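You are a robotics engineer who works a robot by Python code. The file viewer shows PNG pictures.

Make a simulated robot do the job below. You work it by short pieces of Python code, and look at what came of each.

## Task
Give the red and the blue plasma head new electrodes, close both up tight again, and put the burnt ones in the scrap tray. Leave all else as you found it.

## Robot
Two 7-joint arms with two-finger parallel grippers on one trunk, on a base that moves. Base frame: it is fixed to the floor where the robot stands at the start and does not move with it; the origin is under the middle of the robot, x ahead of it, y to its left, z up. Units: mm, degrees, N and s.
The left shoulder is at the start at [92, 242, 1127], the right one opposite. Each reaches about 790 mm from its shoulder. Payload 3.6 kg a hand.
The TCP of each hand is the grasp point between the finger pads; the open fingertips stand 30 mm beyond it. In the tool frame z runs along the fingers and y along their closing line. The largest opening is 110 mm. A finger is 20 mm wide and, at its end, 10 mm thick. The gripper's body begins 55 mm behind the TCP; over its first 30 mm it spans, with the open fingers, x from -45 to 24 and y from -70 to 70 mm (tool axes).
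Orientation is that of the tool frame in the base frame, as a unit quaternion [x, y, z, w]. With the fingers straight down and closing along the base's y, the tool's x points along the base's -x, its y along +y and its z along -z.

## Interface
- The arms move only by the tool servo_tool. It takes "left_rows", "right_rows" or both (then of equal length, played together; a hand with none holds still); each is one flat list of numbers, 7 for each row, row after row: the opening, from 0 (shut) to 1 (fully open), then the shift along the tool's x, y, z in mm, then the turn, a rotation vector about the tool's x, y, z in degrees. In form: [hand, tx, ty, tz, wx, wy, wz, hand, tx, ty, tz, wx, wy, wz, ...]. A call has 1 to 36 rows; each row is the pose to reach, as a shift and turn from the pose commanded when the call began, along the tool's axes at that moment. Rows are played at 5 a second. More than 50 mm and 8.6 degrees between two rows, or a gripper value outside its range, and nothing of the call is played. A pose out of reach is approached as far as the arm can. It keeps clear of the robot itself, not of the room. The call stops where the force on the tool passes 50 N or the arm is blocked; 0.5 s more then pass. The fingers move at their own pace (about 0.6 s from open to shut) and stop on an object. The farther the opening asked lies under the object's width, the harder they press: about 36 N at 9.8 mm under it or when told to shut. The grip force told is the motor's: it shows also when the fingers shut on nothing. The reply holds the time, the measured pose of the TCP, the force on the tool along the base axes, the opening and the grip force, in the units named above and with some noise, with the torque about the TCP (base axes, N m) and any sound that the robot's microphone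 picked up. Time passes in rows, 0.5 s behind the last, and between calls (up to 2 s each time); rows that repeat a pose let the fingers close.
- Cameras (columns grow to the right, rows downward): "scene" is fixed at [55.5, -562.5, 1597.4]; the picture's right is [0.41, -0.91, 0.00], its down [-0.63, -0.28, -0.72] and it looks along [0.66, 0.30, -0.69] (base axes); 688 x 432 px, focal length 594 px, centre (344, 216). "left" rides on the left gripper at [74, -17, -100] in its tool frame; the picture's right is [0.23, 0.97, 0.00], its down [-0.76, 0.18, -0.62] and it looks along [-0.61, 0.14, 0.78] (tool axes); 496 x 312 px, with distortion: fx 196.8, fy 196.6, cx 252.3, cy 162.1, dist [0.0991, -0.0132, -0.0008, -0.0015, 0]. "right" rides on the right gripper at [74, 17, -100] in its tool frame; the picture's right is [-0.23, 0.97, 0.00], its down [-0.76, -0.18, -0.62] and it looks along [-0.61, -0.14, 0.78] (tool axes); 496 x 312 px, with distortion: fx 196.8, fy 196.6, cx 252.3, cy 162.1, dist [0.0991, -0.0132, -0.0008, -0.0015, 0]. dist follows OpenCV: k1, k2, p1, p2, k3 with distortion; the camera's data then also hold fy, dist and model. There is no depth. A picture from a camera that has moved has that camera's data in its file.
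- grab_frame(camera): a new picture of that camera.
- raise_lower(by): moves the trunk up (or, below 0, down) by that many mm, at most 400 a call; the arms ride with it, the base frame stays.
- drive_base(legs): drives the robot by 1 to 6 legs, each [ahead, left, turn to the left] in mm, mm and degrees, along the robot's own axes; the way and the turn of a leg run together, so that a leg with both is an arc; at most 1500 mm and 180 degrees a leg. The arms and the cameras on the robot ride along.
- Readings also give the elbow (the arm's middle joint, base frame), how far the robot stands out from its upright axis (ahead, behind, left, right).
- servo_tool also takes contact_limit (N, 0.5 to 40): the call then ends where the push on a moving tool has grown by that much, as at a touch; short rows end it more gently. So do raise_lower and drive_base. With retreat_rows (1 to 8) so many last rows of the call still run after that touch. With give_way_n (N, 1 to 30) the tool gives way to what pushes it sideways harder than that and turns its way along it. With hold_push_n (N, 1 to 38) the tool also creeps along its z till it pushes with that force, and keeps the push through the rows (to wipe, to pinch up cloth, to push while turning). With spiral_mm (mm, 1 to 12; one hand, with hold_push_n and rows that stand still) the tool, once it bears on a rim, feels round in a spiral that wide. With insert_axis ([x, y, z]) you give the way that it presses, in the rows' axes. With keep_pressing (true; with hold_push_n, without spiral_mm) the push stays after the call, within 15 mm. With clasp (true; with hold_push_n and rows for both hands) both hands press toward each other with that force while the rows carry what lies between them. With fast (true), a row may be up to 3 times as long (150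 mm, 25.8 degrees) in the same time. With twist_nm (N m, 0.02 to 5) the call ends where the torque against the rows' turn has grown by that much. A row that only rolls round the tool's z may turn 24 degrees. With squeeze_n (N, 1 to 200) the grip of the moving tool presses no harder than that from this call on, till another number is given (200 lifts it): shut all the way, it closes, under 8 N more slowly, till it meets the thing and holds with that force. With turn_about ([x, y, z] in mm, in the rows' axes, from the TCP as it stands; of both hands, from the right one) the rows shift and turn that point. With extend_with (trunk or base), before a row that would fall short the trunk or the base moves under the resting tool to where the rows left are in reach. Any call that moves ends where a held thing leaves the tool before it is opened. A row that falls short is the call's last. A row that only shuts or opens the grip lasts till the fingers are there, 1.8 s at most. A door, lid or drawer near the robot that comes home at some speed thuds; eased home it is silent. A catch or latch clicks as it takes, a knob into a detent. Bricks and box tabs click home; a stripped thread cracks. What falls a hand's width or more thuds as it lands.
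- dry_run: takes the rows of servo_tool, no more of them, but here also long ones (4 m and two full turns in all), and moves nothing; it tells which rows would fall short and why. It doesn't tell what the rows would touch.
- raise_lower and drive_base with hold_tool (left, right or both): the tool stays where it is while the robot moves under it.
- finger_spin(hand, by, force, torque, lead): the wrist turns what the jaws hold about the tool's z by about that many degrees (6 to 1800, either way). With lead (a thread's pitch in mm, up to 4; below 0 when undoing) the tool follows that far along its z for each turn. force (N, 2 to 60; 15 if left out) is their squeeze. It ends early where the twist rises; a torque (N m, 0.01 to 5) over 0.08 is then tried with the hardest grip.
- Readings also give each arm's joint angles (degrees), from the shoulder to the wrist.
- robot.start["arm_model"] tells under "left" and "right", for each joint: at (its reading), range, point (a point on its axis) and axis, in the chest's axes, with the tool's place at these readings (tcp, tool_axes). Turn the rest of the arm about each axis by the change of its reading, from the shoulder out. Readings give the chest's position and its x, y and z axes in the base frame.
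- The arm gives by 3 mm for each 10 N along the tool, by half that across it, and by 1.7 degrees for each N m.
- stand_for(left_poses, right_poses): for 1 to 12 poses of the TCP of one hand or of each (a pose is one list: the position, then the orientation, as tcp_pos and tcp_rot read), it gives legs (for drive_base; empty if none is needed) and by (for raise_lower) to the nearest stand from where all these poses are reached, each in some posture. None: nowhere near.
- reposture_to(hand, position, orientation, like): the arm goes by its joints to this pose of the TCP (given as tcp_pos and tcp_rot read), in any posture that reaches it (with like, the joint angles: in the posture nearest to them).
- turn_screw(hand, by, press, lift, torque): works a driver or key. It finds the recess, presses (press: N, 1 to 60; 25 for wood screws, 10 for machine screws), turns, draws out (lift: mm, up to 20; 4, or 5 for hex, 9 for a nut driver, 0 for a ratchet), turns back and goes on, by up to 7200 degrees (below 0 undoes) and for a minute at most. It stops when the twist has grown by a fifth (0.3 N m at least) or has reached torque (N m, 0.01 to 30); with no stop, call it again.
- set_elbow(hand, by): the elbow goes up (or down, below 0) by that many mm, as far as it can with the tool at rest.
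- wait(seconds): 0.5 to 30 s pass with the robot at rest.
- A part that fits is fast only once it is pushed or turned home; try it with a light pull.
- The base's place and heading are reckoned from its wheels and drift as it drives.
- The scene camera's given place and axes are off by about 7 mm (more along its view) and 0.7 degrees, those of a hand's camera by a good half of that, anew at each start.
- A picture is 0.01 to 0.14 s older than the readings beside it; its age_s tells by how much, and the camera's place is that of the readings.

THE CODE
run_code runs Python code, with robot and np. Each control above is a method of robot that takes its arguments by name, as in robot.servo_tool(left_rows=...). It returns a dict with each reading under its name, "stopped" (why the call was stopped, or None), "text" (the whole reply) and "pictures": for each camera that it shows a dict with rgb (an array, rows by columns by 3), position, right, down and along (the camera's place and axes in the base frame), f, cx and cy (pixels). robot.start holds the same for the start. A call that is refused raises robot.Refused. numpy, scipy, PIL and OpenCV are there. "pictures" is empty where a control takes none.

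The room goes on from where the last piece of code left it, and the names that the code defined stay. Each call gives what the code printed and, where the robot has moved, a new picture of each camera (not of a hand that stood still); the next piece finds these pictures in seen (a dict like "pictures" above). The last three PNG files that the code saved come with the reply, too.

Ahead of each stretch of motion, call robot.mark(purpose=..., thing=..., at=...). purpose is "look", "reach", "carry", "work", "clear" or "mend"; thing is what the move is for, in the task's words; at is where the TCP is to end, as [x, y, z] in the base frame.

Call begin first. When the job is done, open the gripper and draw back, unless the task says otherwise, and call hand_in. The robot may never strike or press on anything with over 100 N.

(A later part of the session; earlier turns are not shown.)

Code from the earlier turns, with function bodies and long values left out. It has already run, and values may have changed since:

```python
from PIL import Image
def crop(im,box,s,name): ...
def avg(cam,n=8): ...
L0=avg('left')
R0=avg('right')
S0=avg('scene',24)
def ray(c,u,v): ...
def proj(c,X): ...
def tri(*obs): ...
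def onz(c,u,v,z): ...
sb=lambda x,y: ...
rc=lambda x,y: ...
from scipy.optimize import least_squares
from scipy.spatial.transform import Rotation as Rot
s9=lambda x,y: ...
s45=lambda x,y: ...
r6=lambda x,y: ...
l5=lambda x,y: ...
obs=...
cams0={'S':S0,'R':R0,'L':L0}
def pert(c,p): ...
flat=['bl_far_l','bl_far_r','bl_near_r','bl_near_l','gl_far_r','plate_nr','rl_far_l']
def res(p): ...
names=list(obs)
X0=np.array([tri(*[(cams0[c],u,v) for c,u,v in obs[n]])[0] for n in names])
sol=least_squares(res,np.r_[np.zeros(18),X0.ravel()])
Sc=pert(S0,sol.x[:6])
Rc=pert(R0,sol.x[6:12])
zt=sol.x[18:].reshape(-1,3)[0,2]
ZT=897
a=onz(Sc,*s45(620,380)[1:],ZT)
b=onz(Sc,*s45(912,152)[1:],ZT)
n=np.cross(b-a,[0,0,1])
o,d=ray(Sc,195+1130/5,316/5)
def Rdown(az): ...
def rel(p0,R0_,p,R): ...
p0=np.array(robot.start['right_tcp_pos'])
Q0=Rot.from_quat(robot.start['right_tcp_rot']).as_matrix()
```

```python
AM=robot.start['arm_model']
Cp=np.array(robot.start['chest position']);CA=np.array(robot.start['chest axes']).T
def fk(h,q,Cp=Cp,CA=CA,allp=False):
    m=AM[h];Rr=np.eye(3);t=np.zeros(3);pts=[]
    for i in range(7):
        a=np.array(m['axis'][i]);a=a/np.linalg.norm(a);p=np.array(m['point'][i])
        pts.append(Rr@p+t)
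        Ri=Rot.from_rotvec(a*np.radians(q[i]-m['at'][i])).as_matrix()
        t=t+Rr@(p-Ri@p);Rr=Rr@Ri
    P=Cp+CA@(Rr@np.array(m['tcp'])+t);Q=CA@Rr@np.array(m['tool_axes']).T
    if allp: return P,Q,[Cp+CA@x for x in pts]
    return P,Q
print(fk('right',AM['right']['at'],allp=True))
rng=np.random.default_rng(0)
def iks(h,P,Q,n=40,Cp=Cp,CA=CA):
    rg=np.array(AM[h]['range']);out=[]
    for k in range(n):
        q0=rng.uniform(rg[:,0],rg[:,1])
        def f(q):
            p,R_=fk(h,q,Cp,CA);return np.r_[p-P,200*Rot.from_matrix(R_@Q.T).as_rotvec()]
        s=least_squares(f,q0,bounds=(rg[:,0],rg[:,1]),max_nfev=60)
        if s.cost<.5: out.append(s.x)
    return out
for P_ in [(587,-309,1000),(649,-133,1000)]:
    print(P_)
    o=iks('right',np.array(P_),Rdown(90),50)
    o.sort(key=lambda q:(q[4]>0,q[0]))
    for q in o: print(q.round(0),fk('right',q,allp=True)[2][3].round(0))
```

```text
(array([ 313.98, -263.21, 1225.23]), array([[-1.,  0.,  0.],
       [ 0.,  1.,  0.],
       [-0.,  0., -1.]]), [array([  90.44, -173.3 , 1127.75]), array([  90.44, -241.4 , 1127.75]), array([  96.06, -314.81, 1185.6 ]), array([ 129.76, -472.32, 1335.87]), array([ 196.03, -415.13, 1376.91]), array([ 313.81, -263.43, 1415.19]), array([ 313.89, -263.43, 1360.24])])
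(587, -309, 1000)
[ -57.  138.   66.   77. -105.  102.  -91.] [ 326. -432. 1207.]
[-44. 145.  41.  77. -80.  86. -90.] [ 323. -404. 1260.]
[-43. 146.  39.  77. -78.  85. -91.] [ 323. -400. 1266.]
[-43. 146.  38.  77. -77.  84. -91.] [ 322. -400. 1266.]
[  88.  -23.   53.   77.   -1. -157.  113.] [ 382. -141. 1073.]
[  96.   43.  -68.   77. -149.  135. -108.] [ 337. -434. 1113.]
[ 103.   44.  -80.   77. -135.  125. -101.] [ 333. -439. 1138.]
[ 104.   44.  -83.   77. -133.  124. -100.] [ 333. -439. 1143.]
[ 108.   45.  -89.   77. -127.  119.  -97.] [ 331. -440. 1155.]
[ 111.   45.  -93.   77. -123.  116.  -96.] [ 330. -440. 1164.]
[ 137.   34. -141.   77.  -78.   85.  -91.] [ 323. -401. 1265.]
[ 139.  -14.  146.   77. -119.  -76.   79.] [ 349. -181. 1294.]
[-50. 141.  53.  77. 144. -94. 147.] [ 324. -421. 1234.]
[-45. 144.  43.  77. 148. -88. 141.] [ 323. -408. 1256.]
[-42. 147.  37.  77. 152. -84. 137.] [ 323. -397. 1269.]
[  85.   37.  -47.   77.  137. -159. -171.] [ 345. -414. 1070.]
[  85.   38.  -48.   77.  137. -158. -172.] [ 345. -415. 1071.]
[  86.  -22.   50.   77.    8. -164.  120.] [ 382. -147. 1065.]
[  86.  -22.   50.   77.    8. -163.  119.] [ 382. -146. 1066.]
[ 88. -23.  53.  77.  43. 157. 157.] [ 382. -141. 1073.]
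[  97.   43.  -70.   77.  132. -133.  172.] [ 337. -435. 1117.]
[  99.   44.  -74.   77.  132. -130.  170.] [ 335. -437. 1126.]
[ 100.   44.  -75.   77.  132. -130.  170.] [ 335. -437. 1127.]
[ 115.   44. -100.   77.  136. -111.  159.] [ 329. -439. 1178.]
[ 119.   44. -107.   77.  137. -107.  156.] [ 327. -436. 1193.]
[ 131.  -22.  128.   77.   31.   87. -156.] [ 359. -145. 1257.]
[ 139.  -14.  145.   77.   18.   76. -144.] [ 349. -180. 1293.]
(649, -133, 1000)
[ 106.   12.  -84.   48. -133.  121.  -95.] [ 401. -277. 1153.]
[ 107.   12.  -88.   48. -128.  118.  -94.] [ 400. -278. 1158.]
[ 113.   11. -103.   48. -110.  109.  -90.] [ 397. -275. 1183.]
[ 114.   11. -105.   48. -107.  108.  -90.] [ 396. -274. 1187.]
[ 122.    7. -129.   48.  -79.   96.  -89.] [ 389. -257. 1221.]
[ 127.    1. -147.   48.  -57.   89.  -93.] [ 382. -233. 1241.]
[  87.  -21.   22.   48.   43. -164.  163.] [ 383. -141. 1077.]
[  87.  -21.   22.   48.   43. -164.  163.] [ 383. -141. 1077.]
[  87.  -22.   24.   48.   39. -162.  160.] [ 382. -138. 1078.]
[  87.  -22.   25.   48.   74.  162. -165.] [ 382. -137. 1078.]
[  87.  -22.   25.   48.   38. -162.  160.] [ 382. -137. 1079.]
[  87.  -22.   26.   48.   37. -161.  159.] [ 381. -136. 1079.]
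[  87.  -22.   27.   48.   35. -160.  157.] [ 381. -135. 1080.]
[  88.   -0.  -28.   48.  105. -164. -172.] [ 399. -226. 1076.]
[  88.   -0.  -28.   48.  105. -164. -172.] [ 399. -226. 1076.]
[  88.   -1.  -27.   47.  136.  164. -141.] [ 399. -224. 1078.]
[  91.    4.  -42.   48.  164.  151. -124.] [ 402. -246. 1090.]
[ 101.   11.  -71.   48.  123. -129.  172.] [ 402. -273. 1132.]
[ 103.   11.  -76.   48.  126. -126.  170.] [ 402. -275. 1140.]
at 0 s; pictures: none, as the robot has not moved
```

```python
def ikn(h,P,Q,q0,Cp=Cp,CA=CA):
    rg=np.array(AM[h]['range'])
    def f(q):
        p,R_=fk(h,q,Cp,CA);return np.r_[p-P,200*Rot.from_matrix(R_@Q.T).as_rotvec(),.01*(q-q0)]
    s=least_squares(f,np.clip(q0,rg[:,0]+.1,rg[:,1]-.1),bounds=(rg[:,0],rg[:,1]));return s.x,np.linalg.norm(s.fun[:6])
qs=np.array(AM['right']['at'])
for az in (-19,30):
  q1,e=ikn('right',np.array([575,-305,1110]),Rdown(az),np.array([112,45,-90,77,-120,110,-7-az]));print(q1,e)
  for t in np.linspace(0,1,9):
    p,Q,pts=fk('right',qs+(q1-qs)*t,allp=True);print(round(t,2),p.round(0),Q[:,2],'elbow',pts[3].round(0))
crop(R0['rgb'],(140,120,210,190),12,'a.png')
crop(R0['rgb'],(310,90,380,160),12,'b.png')
```

```text
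[ 126.4    41.46  -99.04   72.62 -120.71  128.7     4.22] 0.001520186207440967
0.0 [ 314. -263. 1225.] [ 0.  0. -1.] elbow [ 130. -472. 1336.]
0.12 [ 330. -341. 1231.] [ 0.11  0.19 -0.98] elbow [  89. -511. 1287.]
0.25 [ 346. -405. 1208.] [ 0.18  0.36 -0.92] elbow [  77. -539. 1226.]
0.38 [ 374. -438. 1164.] [ 0.19  0.5  -0.84] elbow [  95. -552. 1168.]
0.5 [ 416. -434. 1119.] [ 0.14  0.59 -0.79] elbow [ 138. -551. 1126.]
0.62 [ 465. -399. 1086.] [ 0.05  0.6  -0.8 ] elbow [ 196. -536. 1111.]
0.75 [ 510. -353. 1072.] [-0.03  0.51 -0.86] elbow [ 255. -508. 1126.]
0.88 [ 546. -316. 1078.] [-0.06  0.3  -0.95] elbow [ 300. -471. 1168.]
1.0 [ 575. -305. 1110.] [ 0.  0. -1.] elbow [ 322. -426. 1229.]
[ 126.4    41.47  -99.04   72.63 -120.71  128.7   -44.77] 0.001519381010164681
0.0 [ 314. -263. 1225.] [ 0.  0. -1.] elbow [ 130. -472. 1336.]
0.12 [ 330. -341. 1231.] [ 0.11  0.19 -0.98] elbow [  89. -511. 1287.]
0.25 [ 346. -405. 1208.] [ 0.18  0.36 -0.92] elbow [  77. -539. 1226.]
0.38 [ 374. -438. 1164.] [ 0.19  0.5  -0.84] elbow [  95. -552. 1168.]
0.5 [ 416. -434. 1119.] [ 0.14  0.59 -0.79] elbow [ 138. -551. 1126.]
0.62 [ 465. -399. 1086.] [ 0.05  0.6  -0.8 ] elbow [ 196. -536. 1111.]
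0.75 [ 510. -353. 1072.] [-0.03  0.51 -0.86] elbow [ 255. -508. 1126.]
0.88 [ 546. -316. 1078.] [-0.06  0.3  -0.95] elbow [ 300. -471. 1168.]
1.0 [ 575. -305. 1110.] [-0.  0. -1.] elbow [ 322. -427. 1229.]
at 0 s; pictures: a.png, b.png
```

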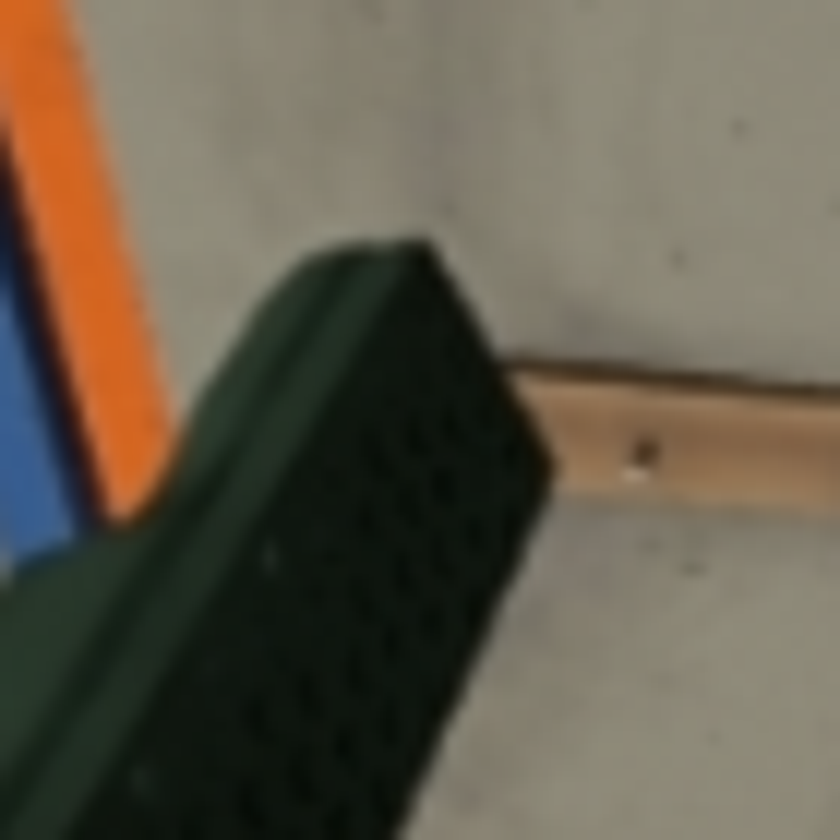

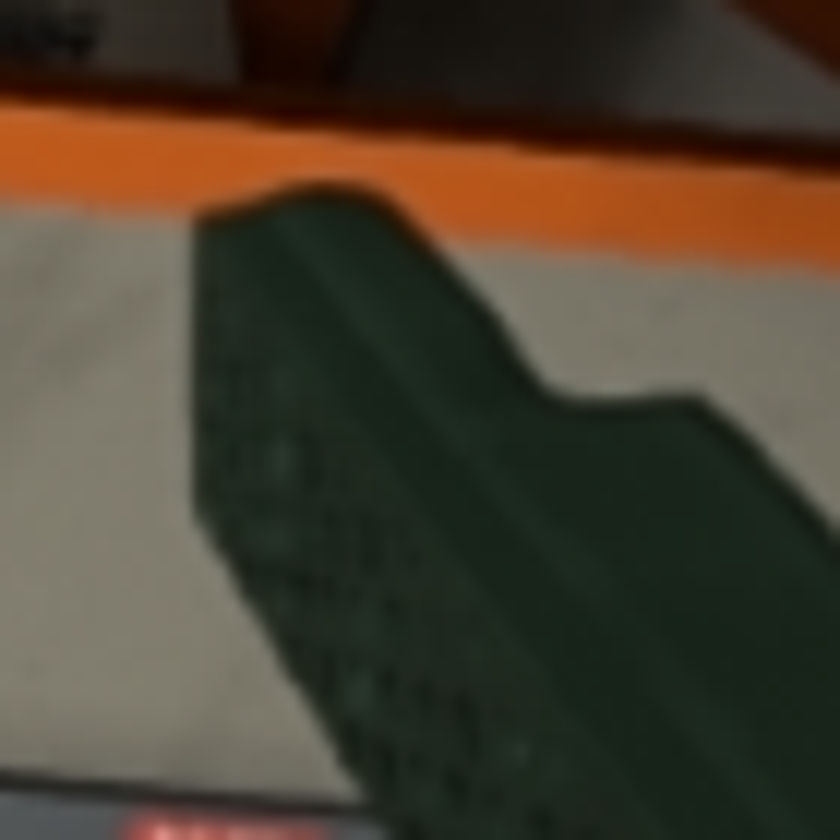

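```python
def tool_of(r,h='right'):
    return np.array(r[h+'_tcp_pos'],float),Rot.from_quat(r[h+'_tcp_rot']).as_matrix()
p,Q=tool_of(robot.start)
for X in [(10,-55,30),(-10,-55,30),(10,55,30),(-10,55,30)]:
    print(proj(R0,p+Q@np.array(X)),proj(Rc,p+Q@np.array(X)))
print('cam in tool',Q.T@(R0['position']-p),[(Q.T@R0[k]).round(4) for k in('right','down','along')])
robot.mark(purpose='reach',thing='outer cap of the blue plasma head',at=[587,-309,1110])
r=robot.reposture_to(hand='right',position=[587,-309,1110],orientation=list(Rot.from_matrix(Rdown(-19)).as_quat()),like=[126,41,-99,72,-120,128,4])
print(r['text'])
R1=avg('right');S1=avg('scene');r1=r
crop(R1['rgb'],(0,0,496,312),2.8,'a.png')
```

```text
[[180.16 135.4 ]] [[180.16 138.4 ]]
[[191.38 155.96]] [[191.17 158.71]]
[[329.39 103.38]] [[328.59 107.78]]
[[328.84 128.99]] [[328.05 132.91]]
cam in tool [  74.2    16.5  -101.47] [array([-0.23,  0.97,  0.  ]), array([-0.76, -0.18, -0.62]), array([-0.61, -0.14,  0.78])]
t: 4.1
left_tcp_pos: [453.2, 12.1, 1151.0]
left_tcp_rot: [0.0, 1.0, -0.001, 0.0]
left_contact_force: [-0.9, 0.6, 0.0]
left_torque: [0.04, 0.02, 0.0]
left_opening: 110.0
left_grasp_force: 0.0
left_joint angles: [135.4, 12.4, -94.0, 86.1, -96.9, 117.6, -145.4]
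left_elbow: [349.8, 279.0, 1298.0]
right_tcp_pos: [586.7, -308.5, 1110.7]
right_tcp_rot: [0.986, -0.164, 0.0, 0.0]
right_contact_force: [-0.3, 0.4, -0.2]
right_torque: [-0.03, 0.0, 0.03]
right_opening: 110.1
right_grasp_force: 0.1
right_joint angles: [125.9, 40.1, -99.0, 69.0, -121.5, 129.0, 1.8]
right_elbow: [329.1, -419.6, 1229.4]
trunk travel left (down, up): [-244.0, 519.0]
robot x, y, heading: [-2.7, 0.3, -0.0]
stands out: [678.0, 272.0, 341.0, 489.0]
chest position: [71.8, 0.1, 1131.1]
chest axes: [[0.9792, 0.0, -0.2029], [0.0, 1.0, 0.0002], [0.2029, -0.0002, 0.9792]]
at 4 s; pictures: scene, right, a.png
```

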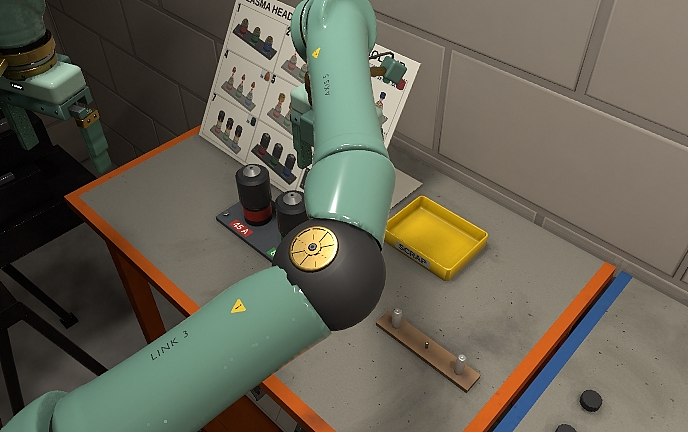

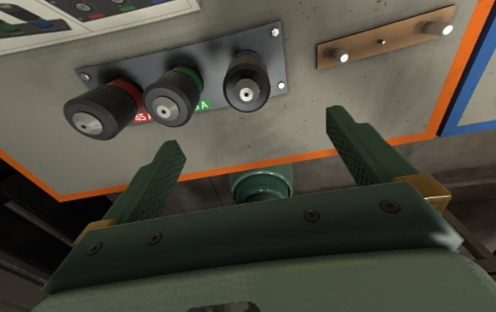

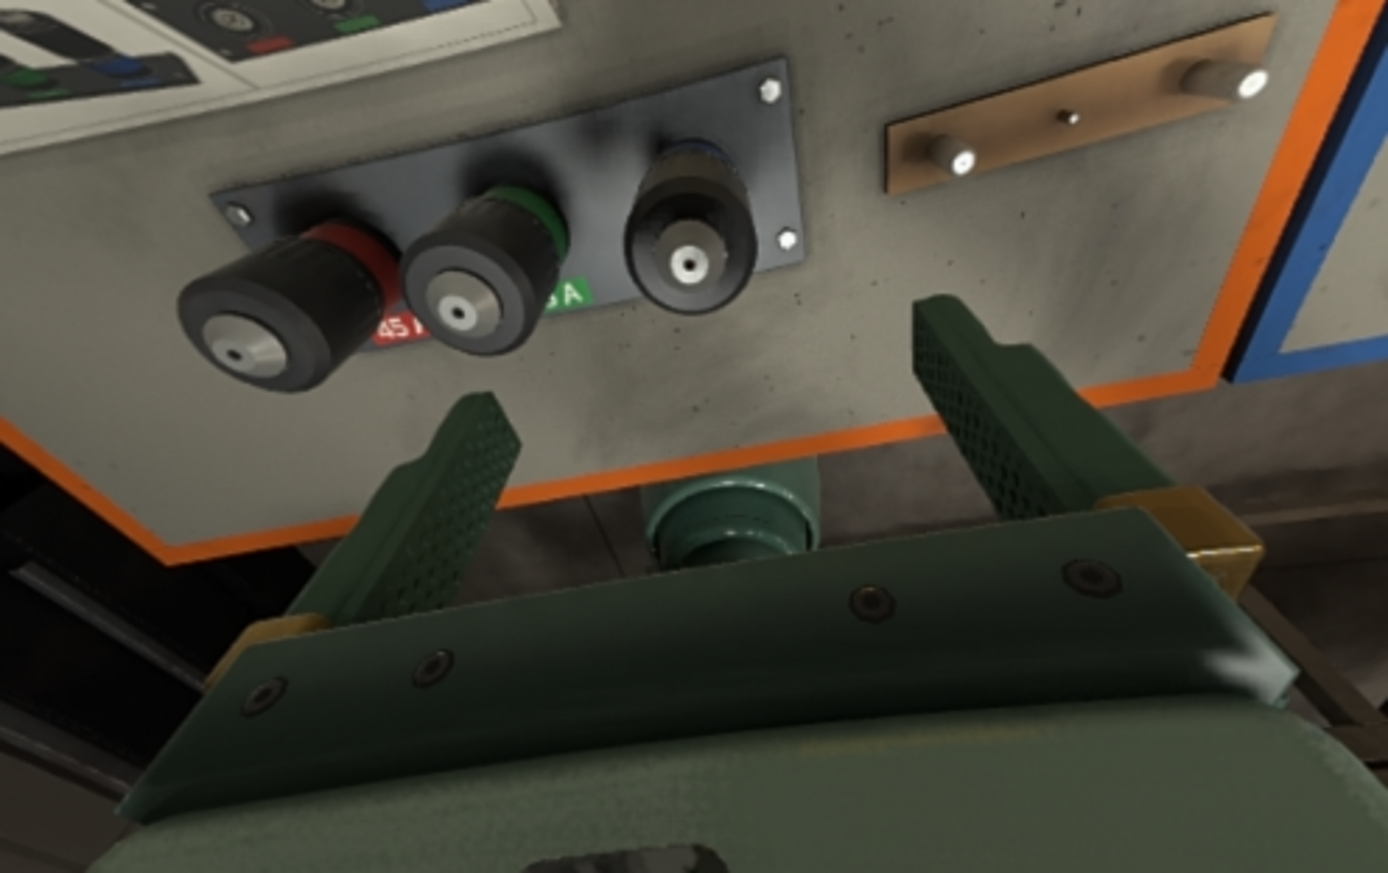

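```python
fs=[robot.grab_frame(camera='right')['pictures']['right'] for i in range(5)]
for f in fs: print(f['position'],f['along'].round(4).tolist(),f['right'].round(4).tolist())
p,Q=tool_of(r1);print('cam in tool',Q.T@(R1['position']-p))
R1=avg('right',20)
crop(R1['rgb'],(200,10,320,125),10,'a.png')
crop(R1['rgb'],(55,55,220,150),8,'b.png')
crop(R1['rgb'],(305,0,465,80),8,'c.png')
```

```text
[ 651.7 -349.3 1210.1] [-0.5263, 0.3306, -0.7834] [-0.5312, -0.8472, -0.0006]
[ 651.7 -349.3 1210.1] [-0.5263, 0.3306, -0.7834] [-0.5312, -0.8472, -0.0006]
[ 651.7 -349.3 1210.1] [-0.5263, 0.3306, -0.7834] [-0.5312, -0.8472, -0.0006]
[ 651.7 -349.3 1210.1] [-0.5263, 0.3306, -0.7834] [-0.5312, -0.8472, -0.0006]
[ 651.7 -349.3 1210.1] [-0.5263, 0.3306, -0.7834] [-0.5312, -0.8472, -0.0006]
cam in tool [ 74.71  17.56 -99.4 ]
at 4 s; pictures: a.png, b.png, c.png
```

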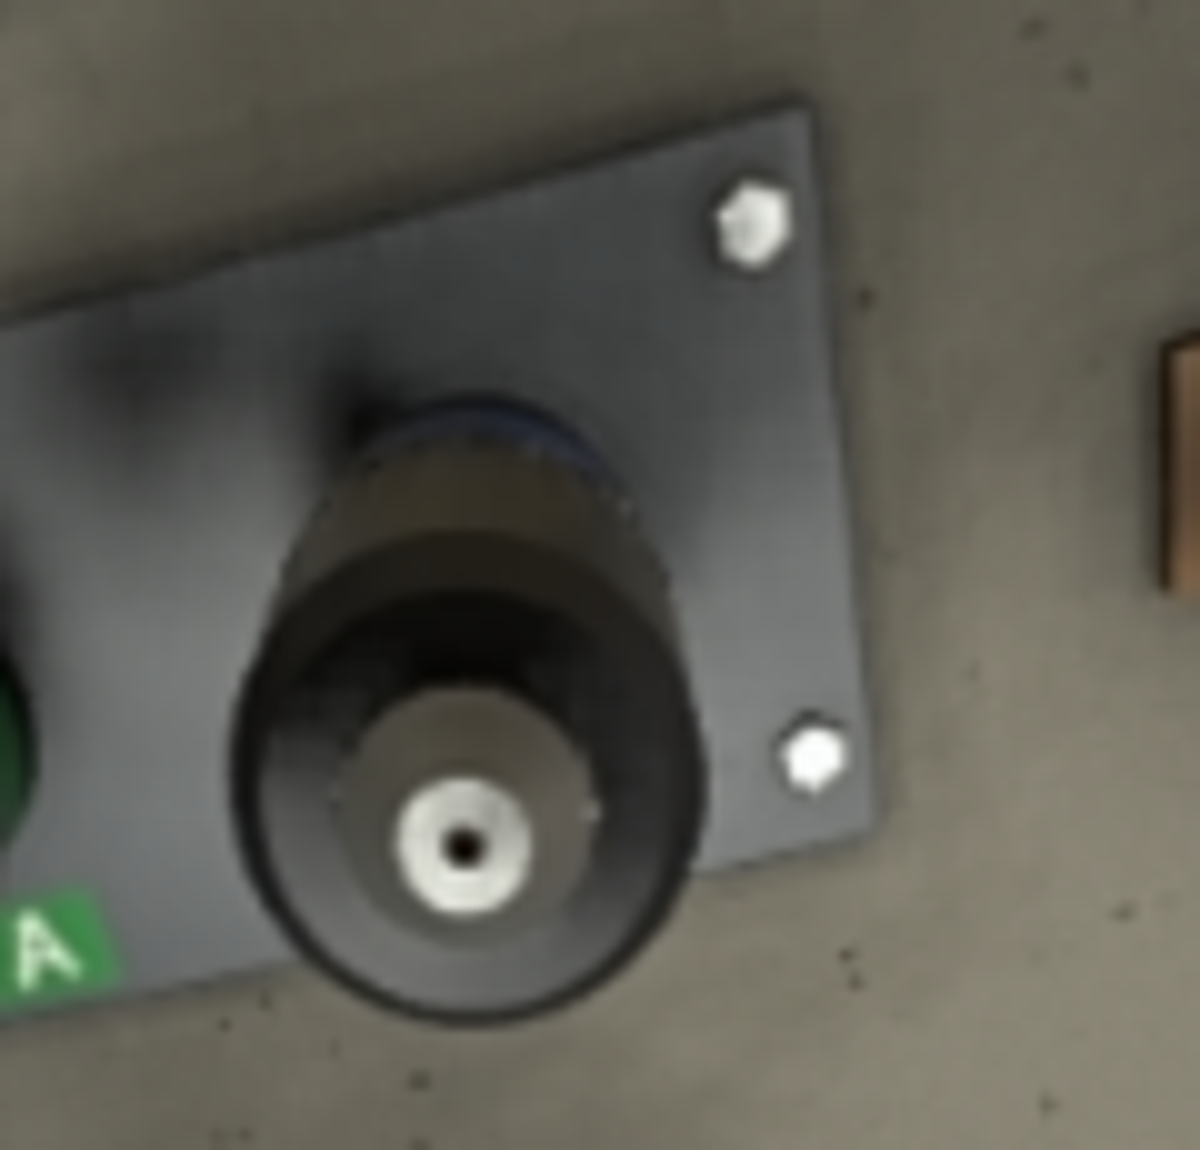

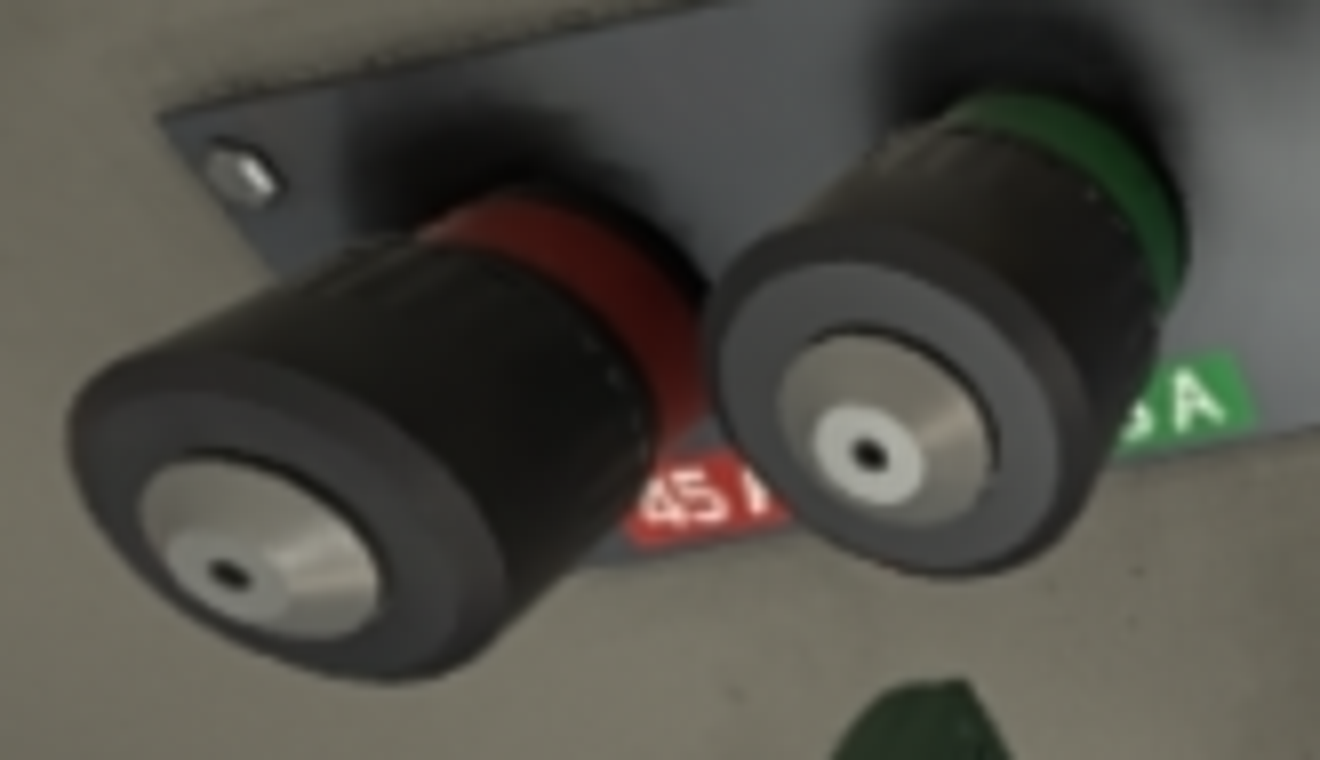

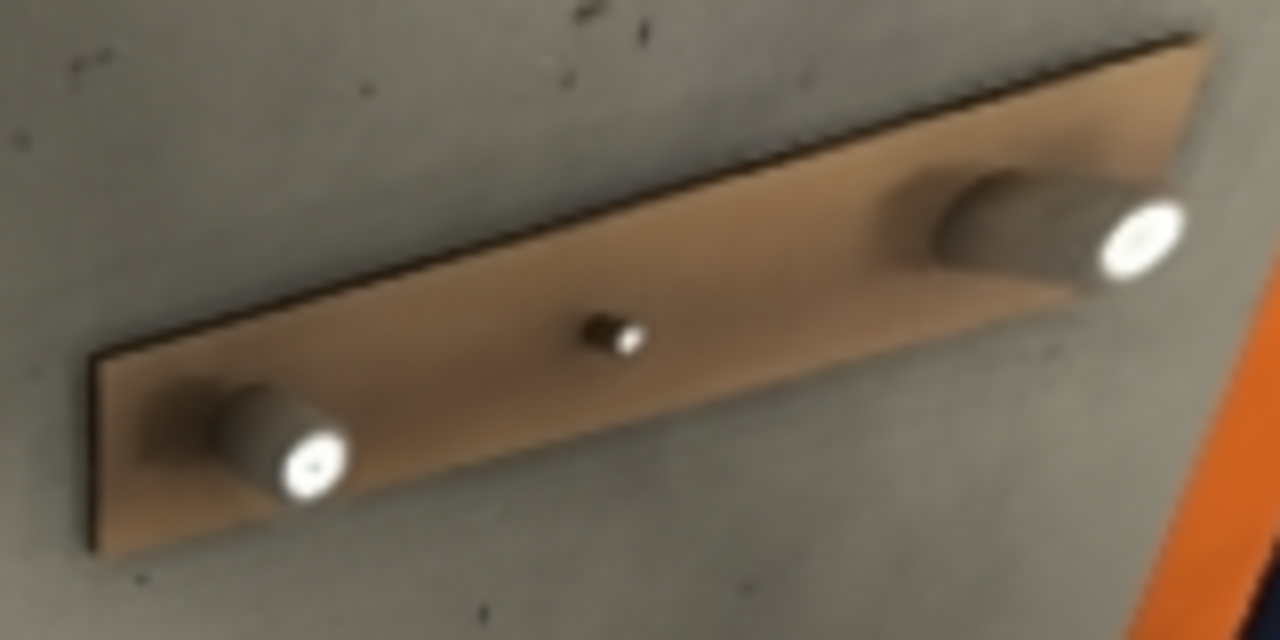

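```python
def camR(c): 
    M=np.c_[c['right'],c['down'],c['along']];U,_,Vt=np.linalg.svd(M);return U@Vt
# nominal mount (camera axes in tool frame)
al=np.array([-74,-17,0.]);al=al/np.linalg.norm(al)
mounts=[tool_of(robot.start)[1].T@camR(R0),tool_of(r1)[1].T@camR(R1)]
print(mounts[0].round(4).tolist(),mounts[1].round(4).tolist())
rt=np.array([-0.2275,0.9738,0]);rt/=np.linalg.norm(rt);hz=np.array([-rt[1],rt[0],0])
th=np.arccos(0.783);alg=hz*np.sin(th)+np.array([0,0,np.cos(th)])
MR=np.c_[rt,np.cross(alg,rt),alg];MP=np.array([74.3,17.3,-100.]);print(MR.round(4).tolist())
def toolcam(c):
    Q=camR(c)@MR.T;return c['position']-Q@MP,Q
def hcorr(c,p):
    d=dict(c);M=camR(c);d['position']=c['position']+M@MR.T@p[:3]
    M=M@Rot.from_rotvec(np.radians(p[3:6])).as_matrix()
    d['right'],d['down'],d['along']=M.T;return d
print(toolcam(R0),toolcam(R1))
views={'S':S0,'L':L0,'R':R0,'R1':R1}
a10=lambda x,y:('R1',200+x/10-.5,10+y/10-.5)
b8=lambda x,y:('R1',55+x/8-.5,55+y/8-.5)
c8=lambda x,y:('R1',305+x/8-.5,y/8-.5)
obs['btip']+=[a10(464,847)]
obs['boltNR']+=[a10(813,756)];obs['boltFR']+=[a10(753,225)]
obs['gtip']=[s45(324,203),b8(869,454)]
obs['rtip']=[s45(141,80),b8(229,575)]
obs['boltFL']=[l5(906,706),b8(238,176)]
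obs['el1']+=[c8(315,465)]
obs['el2']=[s45(1087,935),c8(1142,239)]
obs['peg']=[s45(931,868),c8(629,339),r6(200,235)]
obs['plate_nr']+=[a10(877,832)]
obs['plate_fr']=[s9(1024,702),a10(810,108),r6(470,333)]
obs['gl_far_r']+=[a10(97,888)]
obs['strip']+=[c8(98,557)]
flat=['bl_far_l','bl_far_r','bl_near_r','bl_near_l','gl_far_r','plate_nr','rl_far_l','plate_fr']
groups=[flat,['btip','gtip','rtip'],['el1','el2'],['boltNR','boltFR','boltFL','boltNL']]
fing=[((1,-1),(175.2,139.3)),((-1,-1),(185.8,158.7)),((1,1),(325.6,107.3)),((-1,1),(325.6,131.8))]
def getcams(p):
    return {k:(pert(c,p[:6]) if k[0]=='S' else pert(c,p[12:18]) if k[0]=='L' else hcorr(c,p[6:12])) for k,c in views.items()}
sig={'S':.35,'L':.6,'R':.45}
def BA(verbose=True):
    global sol,PT,HC,SC,names
    names=list(obs)
    X0=np.array([tri(*[(views[c],u,v) for c,u,v in obs[n]])[0] for n in names])
    pt,Qt=toolcam(R0)
    def res(p):
        cs=getcams(p);X=p[20:].reshape(-1,3);r=[]
        for n,x in zip(names,X):
            for c,u,v in obs[n]: r+=list((proj(cs[c],x)[0]-[u,v])/sig.get(c,.2))
        for i,s in enumerate([1,.55,.55]): r+=list(p[6*i:6*i+3]/(5*s))+list(p[6*i+3:6*i+6]/(.45*s))
        for g in groups:
            z=np.array([X[names.index(n),2] for n in g]);r+=list((z-z.mean())/.2)
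        for (sx,sy),uv in fing: r+=list((proj(cs['R'],pt+Qt@np.array([sx*(10+p[18]),sy*55,30+p[19]]))[0]-uv)/.4)
        r+=[p[18]/1,p[19]/2]
        return np.array(r)
    sol=least_squares(res,np.r_[np.zeros(20),X0.ravel()],loss='soft_l1',f_scale=1.5)
    cov=np.linalg.inv(sol.jac.T@sol.jac);sd=np.sqrt(np.diag(cov))
    PT=dict(zip(names,sol.x[20:].reshape(-1,3)));HC=sol.x[6:12];SC=sol.x[:6]
    print(sol.x[:18].reshape(3,6),sd[6:12],sol.x[18:20],np.sqrt(np.mean(sol.fun**2)))
    cs=getcams(sol.x)
    if verbose:
      for i,n in enumerate(names):print(n,PT[n],sd[20+3*i:23+3*i],[(c,(proj(cs[c],PT[n])[0]-[u,v]).round(1).tolist()) for c,u,v in obs[n]])
BA()
```

```text
[[-0.2278, -0.7619, -0.6063], [0.9737, -0.1774, -0.143], [0.0014, -0.623, 0.7823]] [[-0.2284, -0.7628, -0.605], [0.9736, -0.1785, -0.1424], [0.0006, -0.6215, 0.7834]]
[[-0.2275, -0.7625, -0.6057], [0.9738, -0.1781, -0.1415], [0.0, -0.622, 0.783]]
(array([ 316.38, -264.08, 1225.96]), array([[-1.,  0.,  0.],
       [ 0.,  1.,  0.],
       [-0.,  0., -1.]])) (array([ 587.13, -308.8 , 1110.05]), array([[ 0.95, -0.32,  0.  ],
       [-0.32, -0.95,  0.  ],
       [ 0.  , -0.  , -1.  ]]))
[[-2.67  0.14 -3.7  -0.01  0.63 -0.21]
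 [-0.76  1.18  0.43  0.38  0.35 -0.13]
 [ 6.01  1.06 -0.14  0.24 -0.29  0.07]] [0.42 0.27 1.51 0.14 0.06 0.12] [-0.56 -0.87] 0.7961543645926624
btip [ 591.22 -306.14  998.1 ] [0.3  0.31 1.88] [('S', [-0.2, 0.1]), ('R', [0.3, -0.2]), ('R1', [0.0, -0.1])]
boltNR [ 544.62 -337.6   893.44] [0.37 0.33 2.29] [('S', [0.0, 0.2]), ('R', [0.4, 0.6]), ('L', [0.5, 0.6]), ('R1', [0.1, 0.1])]
boltFR [ 608.21 -359.77  893.43] [0.38 0.4  2.29] [('S', [0.2, 0.2]), ('R', [0.3, 0.6]), ('R1', [-0.0, 0.0])]
bl_far_l [ 570.9  -276.24  890.06] [0.64 0.56 2.28] [('S', [-0.1, 0.0]), ('R', [-0.9, -0.2]), ('L', [0.2, 0.4])]
bl_far_r [ 555.78 -317.61  890.13] [0.75 0.54 2.28] [('S', [0.2, 0.4]), ('R', [-0.2, -0.9]), ('L', [0.7, 0.8])]
bl_near_r [ 541.43 -312.4   890.03] [0.64 0.51 2.28] [('S', [0.2, -0.2]), ('R', [0.5, -0.5]), ('L', [-0.0, -0.4])]
bl_near_l [ 556.15 -270.95  890.02] [0.61 0.53 2.28] [('S', [-0.0, -0.0]), ('R', [0.2, 0.0]), ('L', [-0.3, 0.0])]
gl_far_r [ 586.67 -228.55  890.09] [0.43 0.6  2.28] [('S', [0.3, 0.4]), ('R', [-0.3, -0.7]), ('L', [-0.5, -1.0]), ('R1', [-0.4, -0.0])]
plate_nr [ 527.69 -340.86  889.93] [0.42 0.32 2.28] [('S', [-0.1, -1.5]), ('R', [0.1, 0.4]), ('L', [-0.3, -1.4]), ('R1', [0.0, 0.0])]
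el1 [ 540.72 -420.62  921.76] [0.45 0.53 2.11] [('S', [0.1, 0.2]), ('R', [0.1, 0.9]), ('R1', [-0.0, 0.0])]
strip [ 534.01 -392.32  886.45] [0.43 0.48 2.32] [('S', [-0.4, 0.0]), ('R', [-0.1, 0.1]), ('R1', [0.1, -0.1])]
tray_nr [ 649.78 -461.38  913.08] [2.46 0.91 3.64] [('S', [0.0, -0.1]), ('R', [-0.1, -0.3])]
rl_far_l [634.54 -96.83 890.05] [1.47 1.13 2.29] [('R', [-0.2, -0.3]), ('L', [0.1, 0.4])]
boltNL [635.68 -75.07 893.41] [1.38 1.16 2.3 ] [('R', [0.1, 0.0]), ('L', [-0.1, -0.1])]
gtip [ 622.65 -217.21  998.03] [0.32 0.68 1.89] [('S', [0.0, -0.1]), ('R1', [0.0, 0.0])]
rtip [ 653.8  -128.3   998.03] [0.44 1.11 1.89] [('S', [0.0, -0.2]), ('R1', [0.0, 0.0])]
boltFL [700.46 -97.72 893.4 ] [0.76 1.27 2.29] [('L', [-0.2, 0.4]), ('R1', [0.0, 0.0])]
el2 [ 504.44 -523.72  921.75] [0.69 1.   2.11] [('S', [0.1, -0.0]), ('R1', [-0.0, 0.0])]
peg [ 522.56 -472.15  899.64] [0.55 0.78 2.22] [('S', [-0.1, 0.1]), ('R1', [-0.0, -0.0]), ('R', [-0.2, 0.3])]
plate_fr [ 614.38 -371.71  890.  ] [0.41 0.46 2.28] [('S', [-0.7, -0.3]), ('R1', [0.1, -0.0]), ('R', [0.3, 0.0])]
at 4 s; pictures: none, as the robot has not moved
```

```python
from PIL import ImageDraw
def HCc(c): return hcorr(c,HC)
def circ(cx,cy,z,r,n=72):
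    t=np.linspace(0,2*np.pi,n+1);return np.c_[cx+r*np.cos(t),cy+r*np.sin(t),np.full(n+1,z)]
def over(c,box,s,name,curves=(),gamma=1.0):
    im=c['rgb']
    if gamma!=1: im=(255*(im/255.)**gamma).astype(np.uint8)
    I=Image.fromarray(im).crop(box).resize((int((box[2]-box[0])*s),int((box[3]-box[1])*s)),Image.BICUBIC)
    D=ImageDraw.Draw(I);cols=['red','lime','cyan','yellow','magenta','orange','white']
    for i,X in enumerate(curves):
        uv=(proj(c,X)+.5-np.array(box[:2]))*s
        for u,v in uv: D.ellipse([u-1,v-1,u+1,v+1],fill=cols[i%7])
    I.save(name)
def rz(c,u,v,ax):
    # closest approach of a ray to a vertical axis: radius and height there
    o,d=ray(c,u,v);t=((np.array(ax[:2])-o[:2])@d[:2])/(d[:2]@d[:2]);X=o+t*d
    return round(float(np.linalg.norm(X[:2]-ax[:2])),2),round(float(X[2]),1)
def zr(c,u,v,ax,r):
    o,d=ray(c,u,v);w=o[:2]-ax[:2];A=d[:2]@d[:2];B=w@d[:2];C=w@w-r*r;D=np.sqrt(max(B*B-A*C,0))
    return [round(float((o+d*t)[2]),1) for t in((-B-D)/A,(-B+D)/A)]
Sc=pert(S0,SC);B=PT['btip'];RD=PT['rtip']
for x,y in [(443,310),(776,310),(452,520),(772,520),(478,680),(755,680),(521,262),(696,262)]: print(rz(Sc,*s9(x,y)[1:],B))
for x,y,r_ in [(610,417,26.5),(612,645,26.5),(614,778,24),(610,377,22.5),(608,325,14)]: print(zr(Sc,*s9(x,y)[1:],B,r_))
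cv=[circ(B[0],B[1],z,r_) for z,r_ in [(985,26.5),(990,22.5),(998,7),(990,14),(928,26.5),(890,24)]]
over(HCc(R1),(200,30,300,125),10,'a.png',cv,.7)
over(Sc,(300,210,380,300),11,'b.png',cv,.7)
```

```text
(26.07, 981.8)
(27.18, 980.4)
(26.28, 931.7)
(26.99, 930.3)
(23.17, 890.3)
(24.43, 889.0)
(13.36, 991.5)
(14.39, 990.8)
[983.2, 926.4]
[928.7, 866.9]
[891.5, 832.6]
[988.0, 940.5]
[990.9, 961.9]
at 4 s; pictures: a.png, b.png
```

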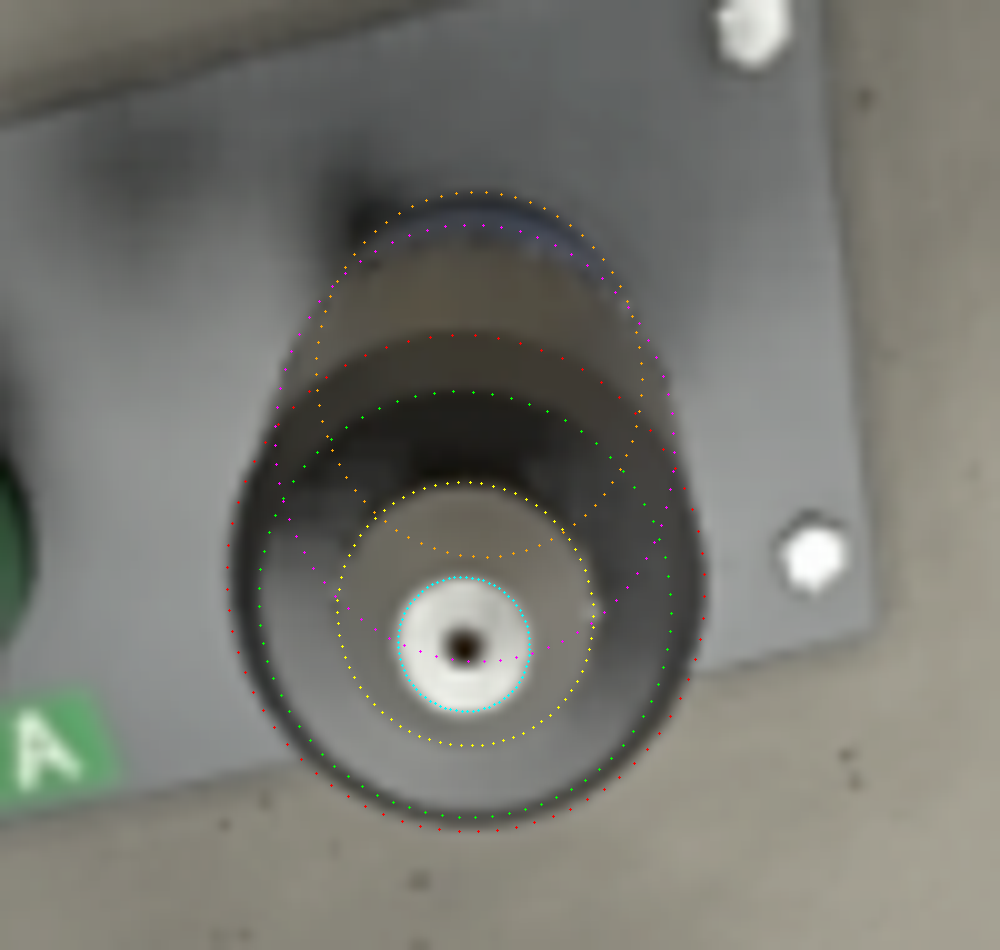

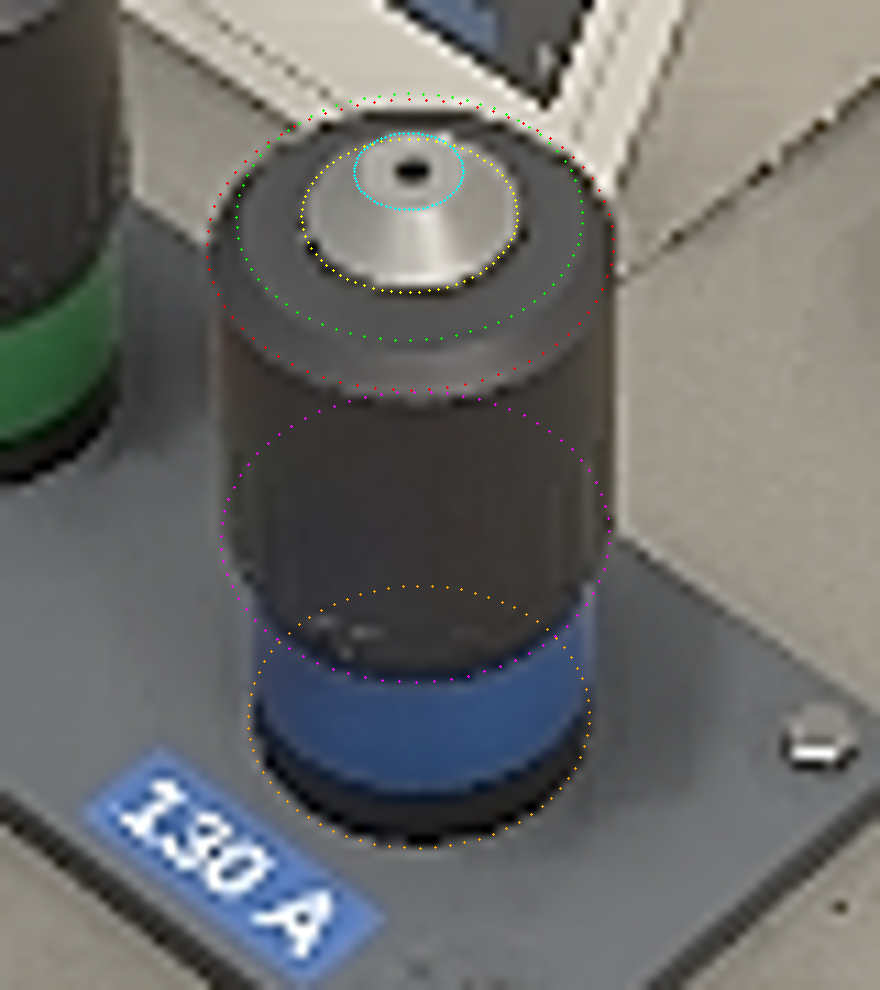

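```python
from scipy.spatial.transform import Slerp
def cur():
    c=robot.grab_frame(camera='right')['pictures']['right'];return toolcam(c)
def azof(Q): return float(np.degrees(np.arctan2(Q[1,0],Q[0,0])))
OP=[110.]
LOG=[]
def brief(r):
    p,Q=cur();LOG.append((r,p,Q))
    print('t',r['t'],'stop',r['stopped'],'| tcp',p.round(2),'rd',r['right_tcp_pos'],'az %.1f'%azof(Q),'tilt',np.degrees(Q[:2,2]).round(2),'| F',r['right_contact_force'],'T',r['right_torque'],'open',r['right_opening'],'grip',r['right_grasp_force'],'j',np.round(r['right_joint angles']))
    keys=('t:','left_','right_','trunk','robot x','stands','chest')
    ex=[l for l in r['text'].split('\n') if not l.startswith(keys)]
    if ex: print('   >>',ex)
def plan(wps,step=32,rad=18,start=None,ease=True,hold=0):
    # wps: (position, azimuth, opening mm); corners rounded; returns flat rows
    p0,Q0=start if start is not None else cur()
    az0=azof(Q0)
    W=[np.r_[p0,az0,OP[0]]]+[np.r_[np.array(p,float),a,o] for p,a,o in wps]
    pts=[W[0]]
    for i in range(1,len(W)-1):
        a,b,c=W[i-1],W[i],W[i+1];la=np.linalg.norm((b-a)[:3]);lc=np.linalg.norm((c-b)[:3])
        fa=min(.45,rad/max(la,1e-6));fc=min(.45,rad/max(lc,1e-6))
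        s=b+(a-b)*fa;e=b+(c-b)*fc
        for t in np.linspace(0,1,9): pts.append((1-t)**2*s+2*t*(1-t)*b+t*t*e)
    pts.append(W[-1]);pts=np.array(pts)
    d=np.maximum(np.linalg.norm(np.diff(pts[:,:3],axis=0),axis=1),np.abs(np.diff(pts[:,3]))*step/6.5)+1e-6
    s=np.r_[0,np.cumsum(d)];L=s[-1]
    if ease:
        n=1
        while True:
            w=np.minimum(1,np.minimum((np.arange(n)+1)*.45,(n-np.arange(n))*.3-.1))
            if w.sum()*step>=L: break
            n+=1
        u=np.cumsum(w)/w.sum()*L
    else:
        n=max(1,int(np.ceil(L/step)));u=np.arange(1,n+1)/n*L
    rows=[]
    for x in list(u)+[L]*hold:
        v=np.array([np.interp(x,s,pts[:,k]) for k in range(5)])
        f=min(1,x/min(L,30)) if L>1e-3 else 1
        tilt=Rot.from_matrix(Q0@Rdown(az0).T).as_rotvec()*(1-f)
        rows+=[float(np.clip(v[4]/110,0,1))]+rel(p0,Q0,v[:3],Rot.from_rotvec(tilt).as_matrix()@Rdown(v[3]))
    return [float(x) for x in rows]
def go(wps,step=32,rad=18,start=None,ease=True,hold=0,**kw):
    rows=plan(wps,step,rad,start,ease,hold)
    r=robot.servo_tool(right_rows=rows,**kw);OP[0]=wps[-1][2];brief(r);return r
AZ=-19
robot.mark(purpose='reach',thing='outer cap of the blue plasma head',at=[591.2,-306.1,975])
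r=go([((B[0],B[1],1050),AZ,68),((B[0],B[1],975),AZ,66)])
R2=avg('right',12)
cv=[circ(B[0],B[1],z,r_) for z,r_ in [(983,26.3),(988,22.5),(998,7),(990,14),(928,26.3),(890,24)]]
over(HCc(R2),(150,70,350,240),6,'a.png',cv,.7)
```

```text
t 6.6 stop None | tcp [ 591.43 -305.85  976.05] rd [591.4, -304.8, 975.3] az -19.0 tilt [-0.25 -0.04] | F [0.3, 0.3, 0.7] T [0.01, -0.03, -0.01] open 66.5 grip 0.0 j [ 109.   44.  -94.   77. -122.  112.   15.]
   >> ["right joints allow a turn about the tool's z of: [170.0, -190.0]"]
at 7 s; pictures: scene, right, a.png
```

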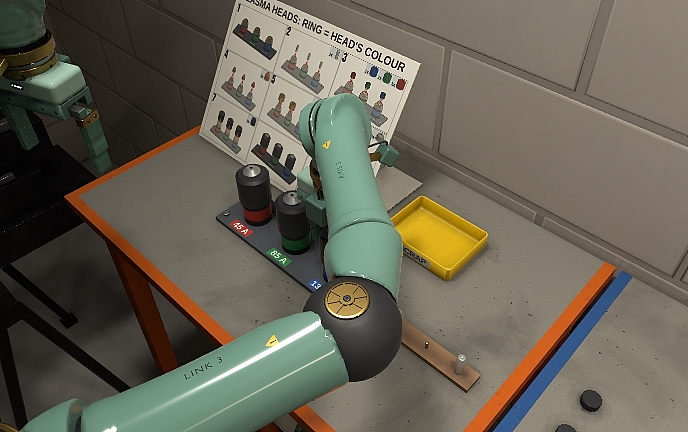

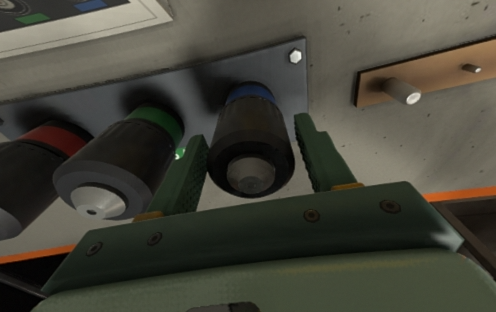

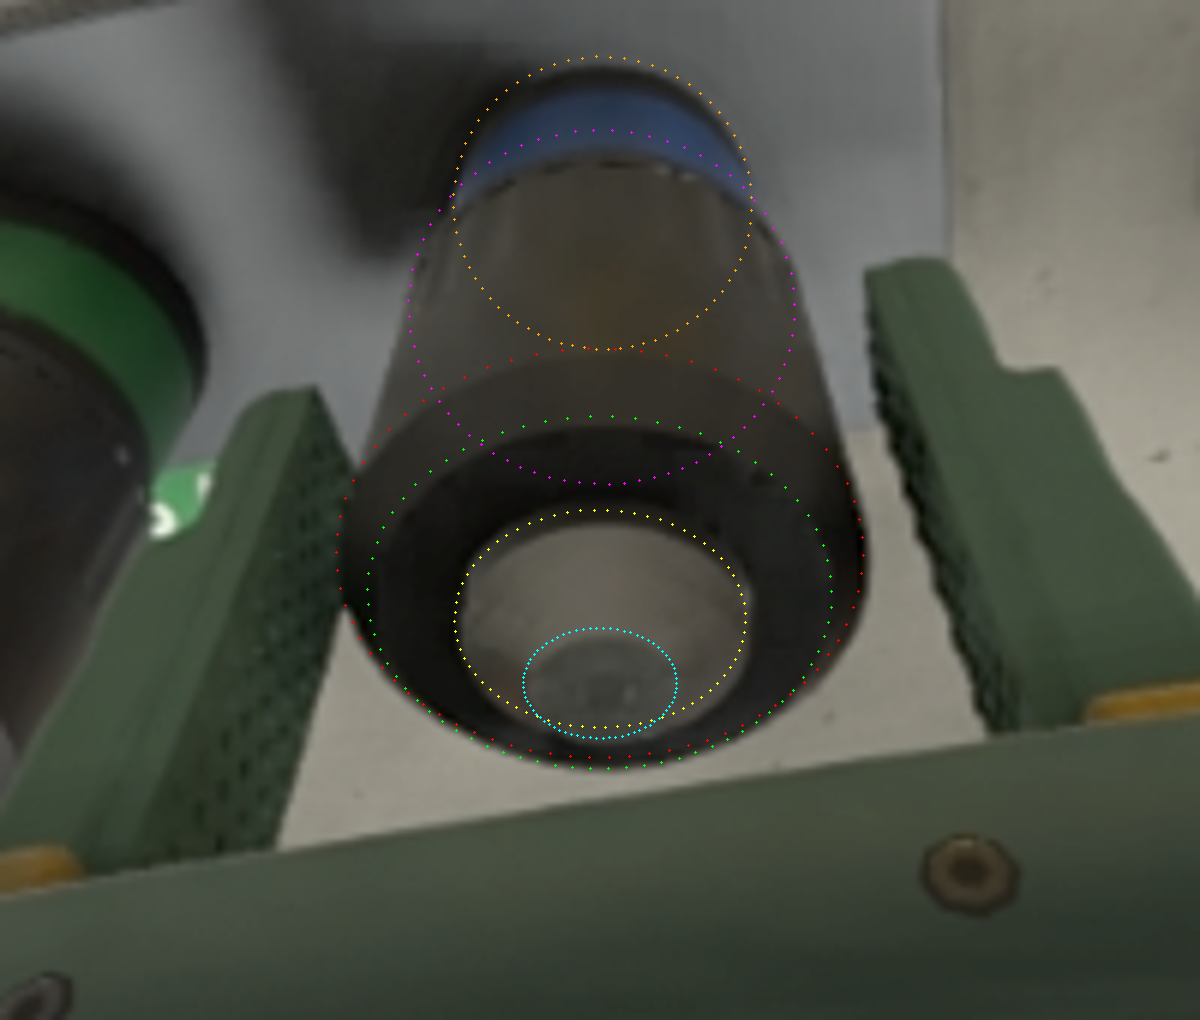

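```python
L2=avg('left',10)
print(L0['position'],L2['position'],L0['along'].round(4).tolist(),L2['along'].round(4).tolist())
print(r['text'])
crop(R2['rgb'],(270,20,496,130),6,'a.png')
g=lambda im,gm=.6:(255*(im/255.)**gm).astype(np.uint8)
crop(g(R2['rgb']),(50,140,300,230),6,'b.png')
crop(L2['rgb'],(0,20,250,220),5,'c.png')
```

```text
[ 380.5   -5.2 1251.8] [ 380.9   -5.2 1251.8] [0.6051, 0.1422, -0.7834] [0.6046, 0.1423, -0.7838]
t: 6.6
left_tcp_pos: [453.2, 12.2, 1151.0]
left_tcp_rot: [0.0, 1.0, -0.001, -0.001]
left_contact_force: [-0.4, -0.4, 0.1]
left_torque: [-0.02, 0.02, 0.02]
left_opening: 110.0
left_grasp_force: 0.0
left_joint angles: [135.4, 12.4, -94.1, 86.1, -96.9, 117.6, -145.3]
left_elbow: [349.8, 279.0, 1298.0]
right_tcp_pos: [591.4, -304.8, 975.3]
right_tcp_rot: [0.986, -0.165, -0.001, 0.001]
right_contact_force: [0.3, 0.3, 0.7]
right_torque: [0.01, -0.03, -0.01]
right_opening: 66.5
right_grasp_force: 0.0
right_joint angles: [108.7, 44.1, -94.2, 77.3, -122.0, 112.4, 15.3]
right_elbow: [332.4, -437.3, 1154.0]
right joints allow a turn about the tool's z of: [170.0, -190.0]
trunk travel left (down, up): [-244.0, 519.0]
robot x, y, heading: [-2.7, 0.3, -0.0]
stands out: [683.0, 272.0, 341.0, 505.0]
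chest position: [71.7, 0.2, 1131.1]
chest axes: [[0.9792, 0.0, -0.2029], [0.0, 1.0, 0.0001], [0.2029, -0.0001, 0.9792]]
at 7 s; pictures: a.png, b.png, c.png
```

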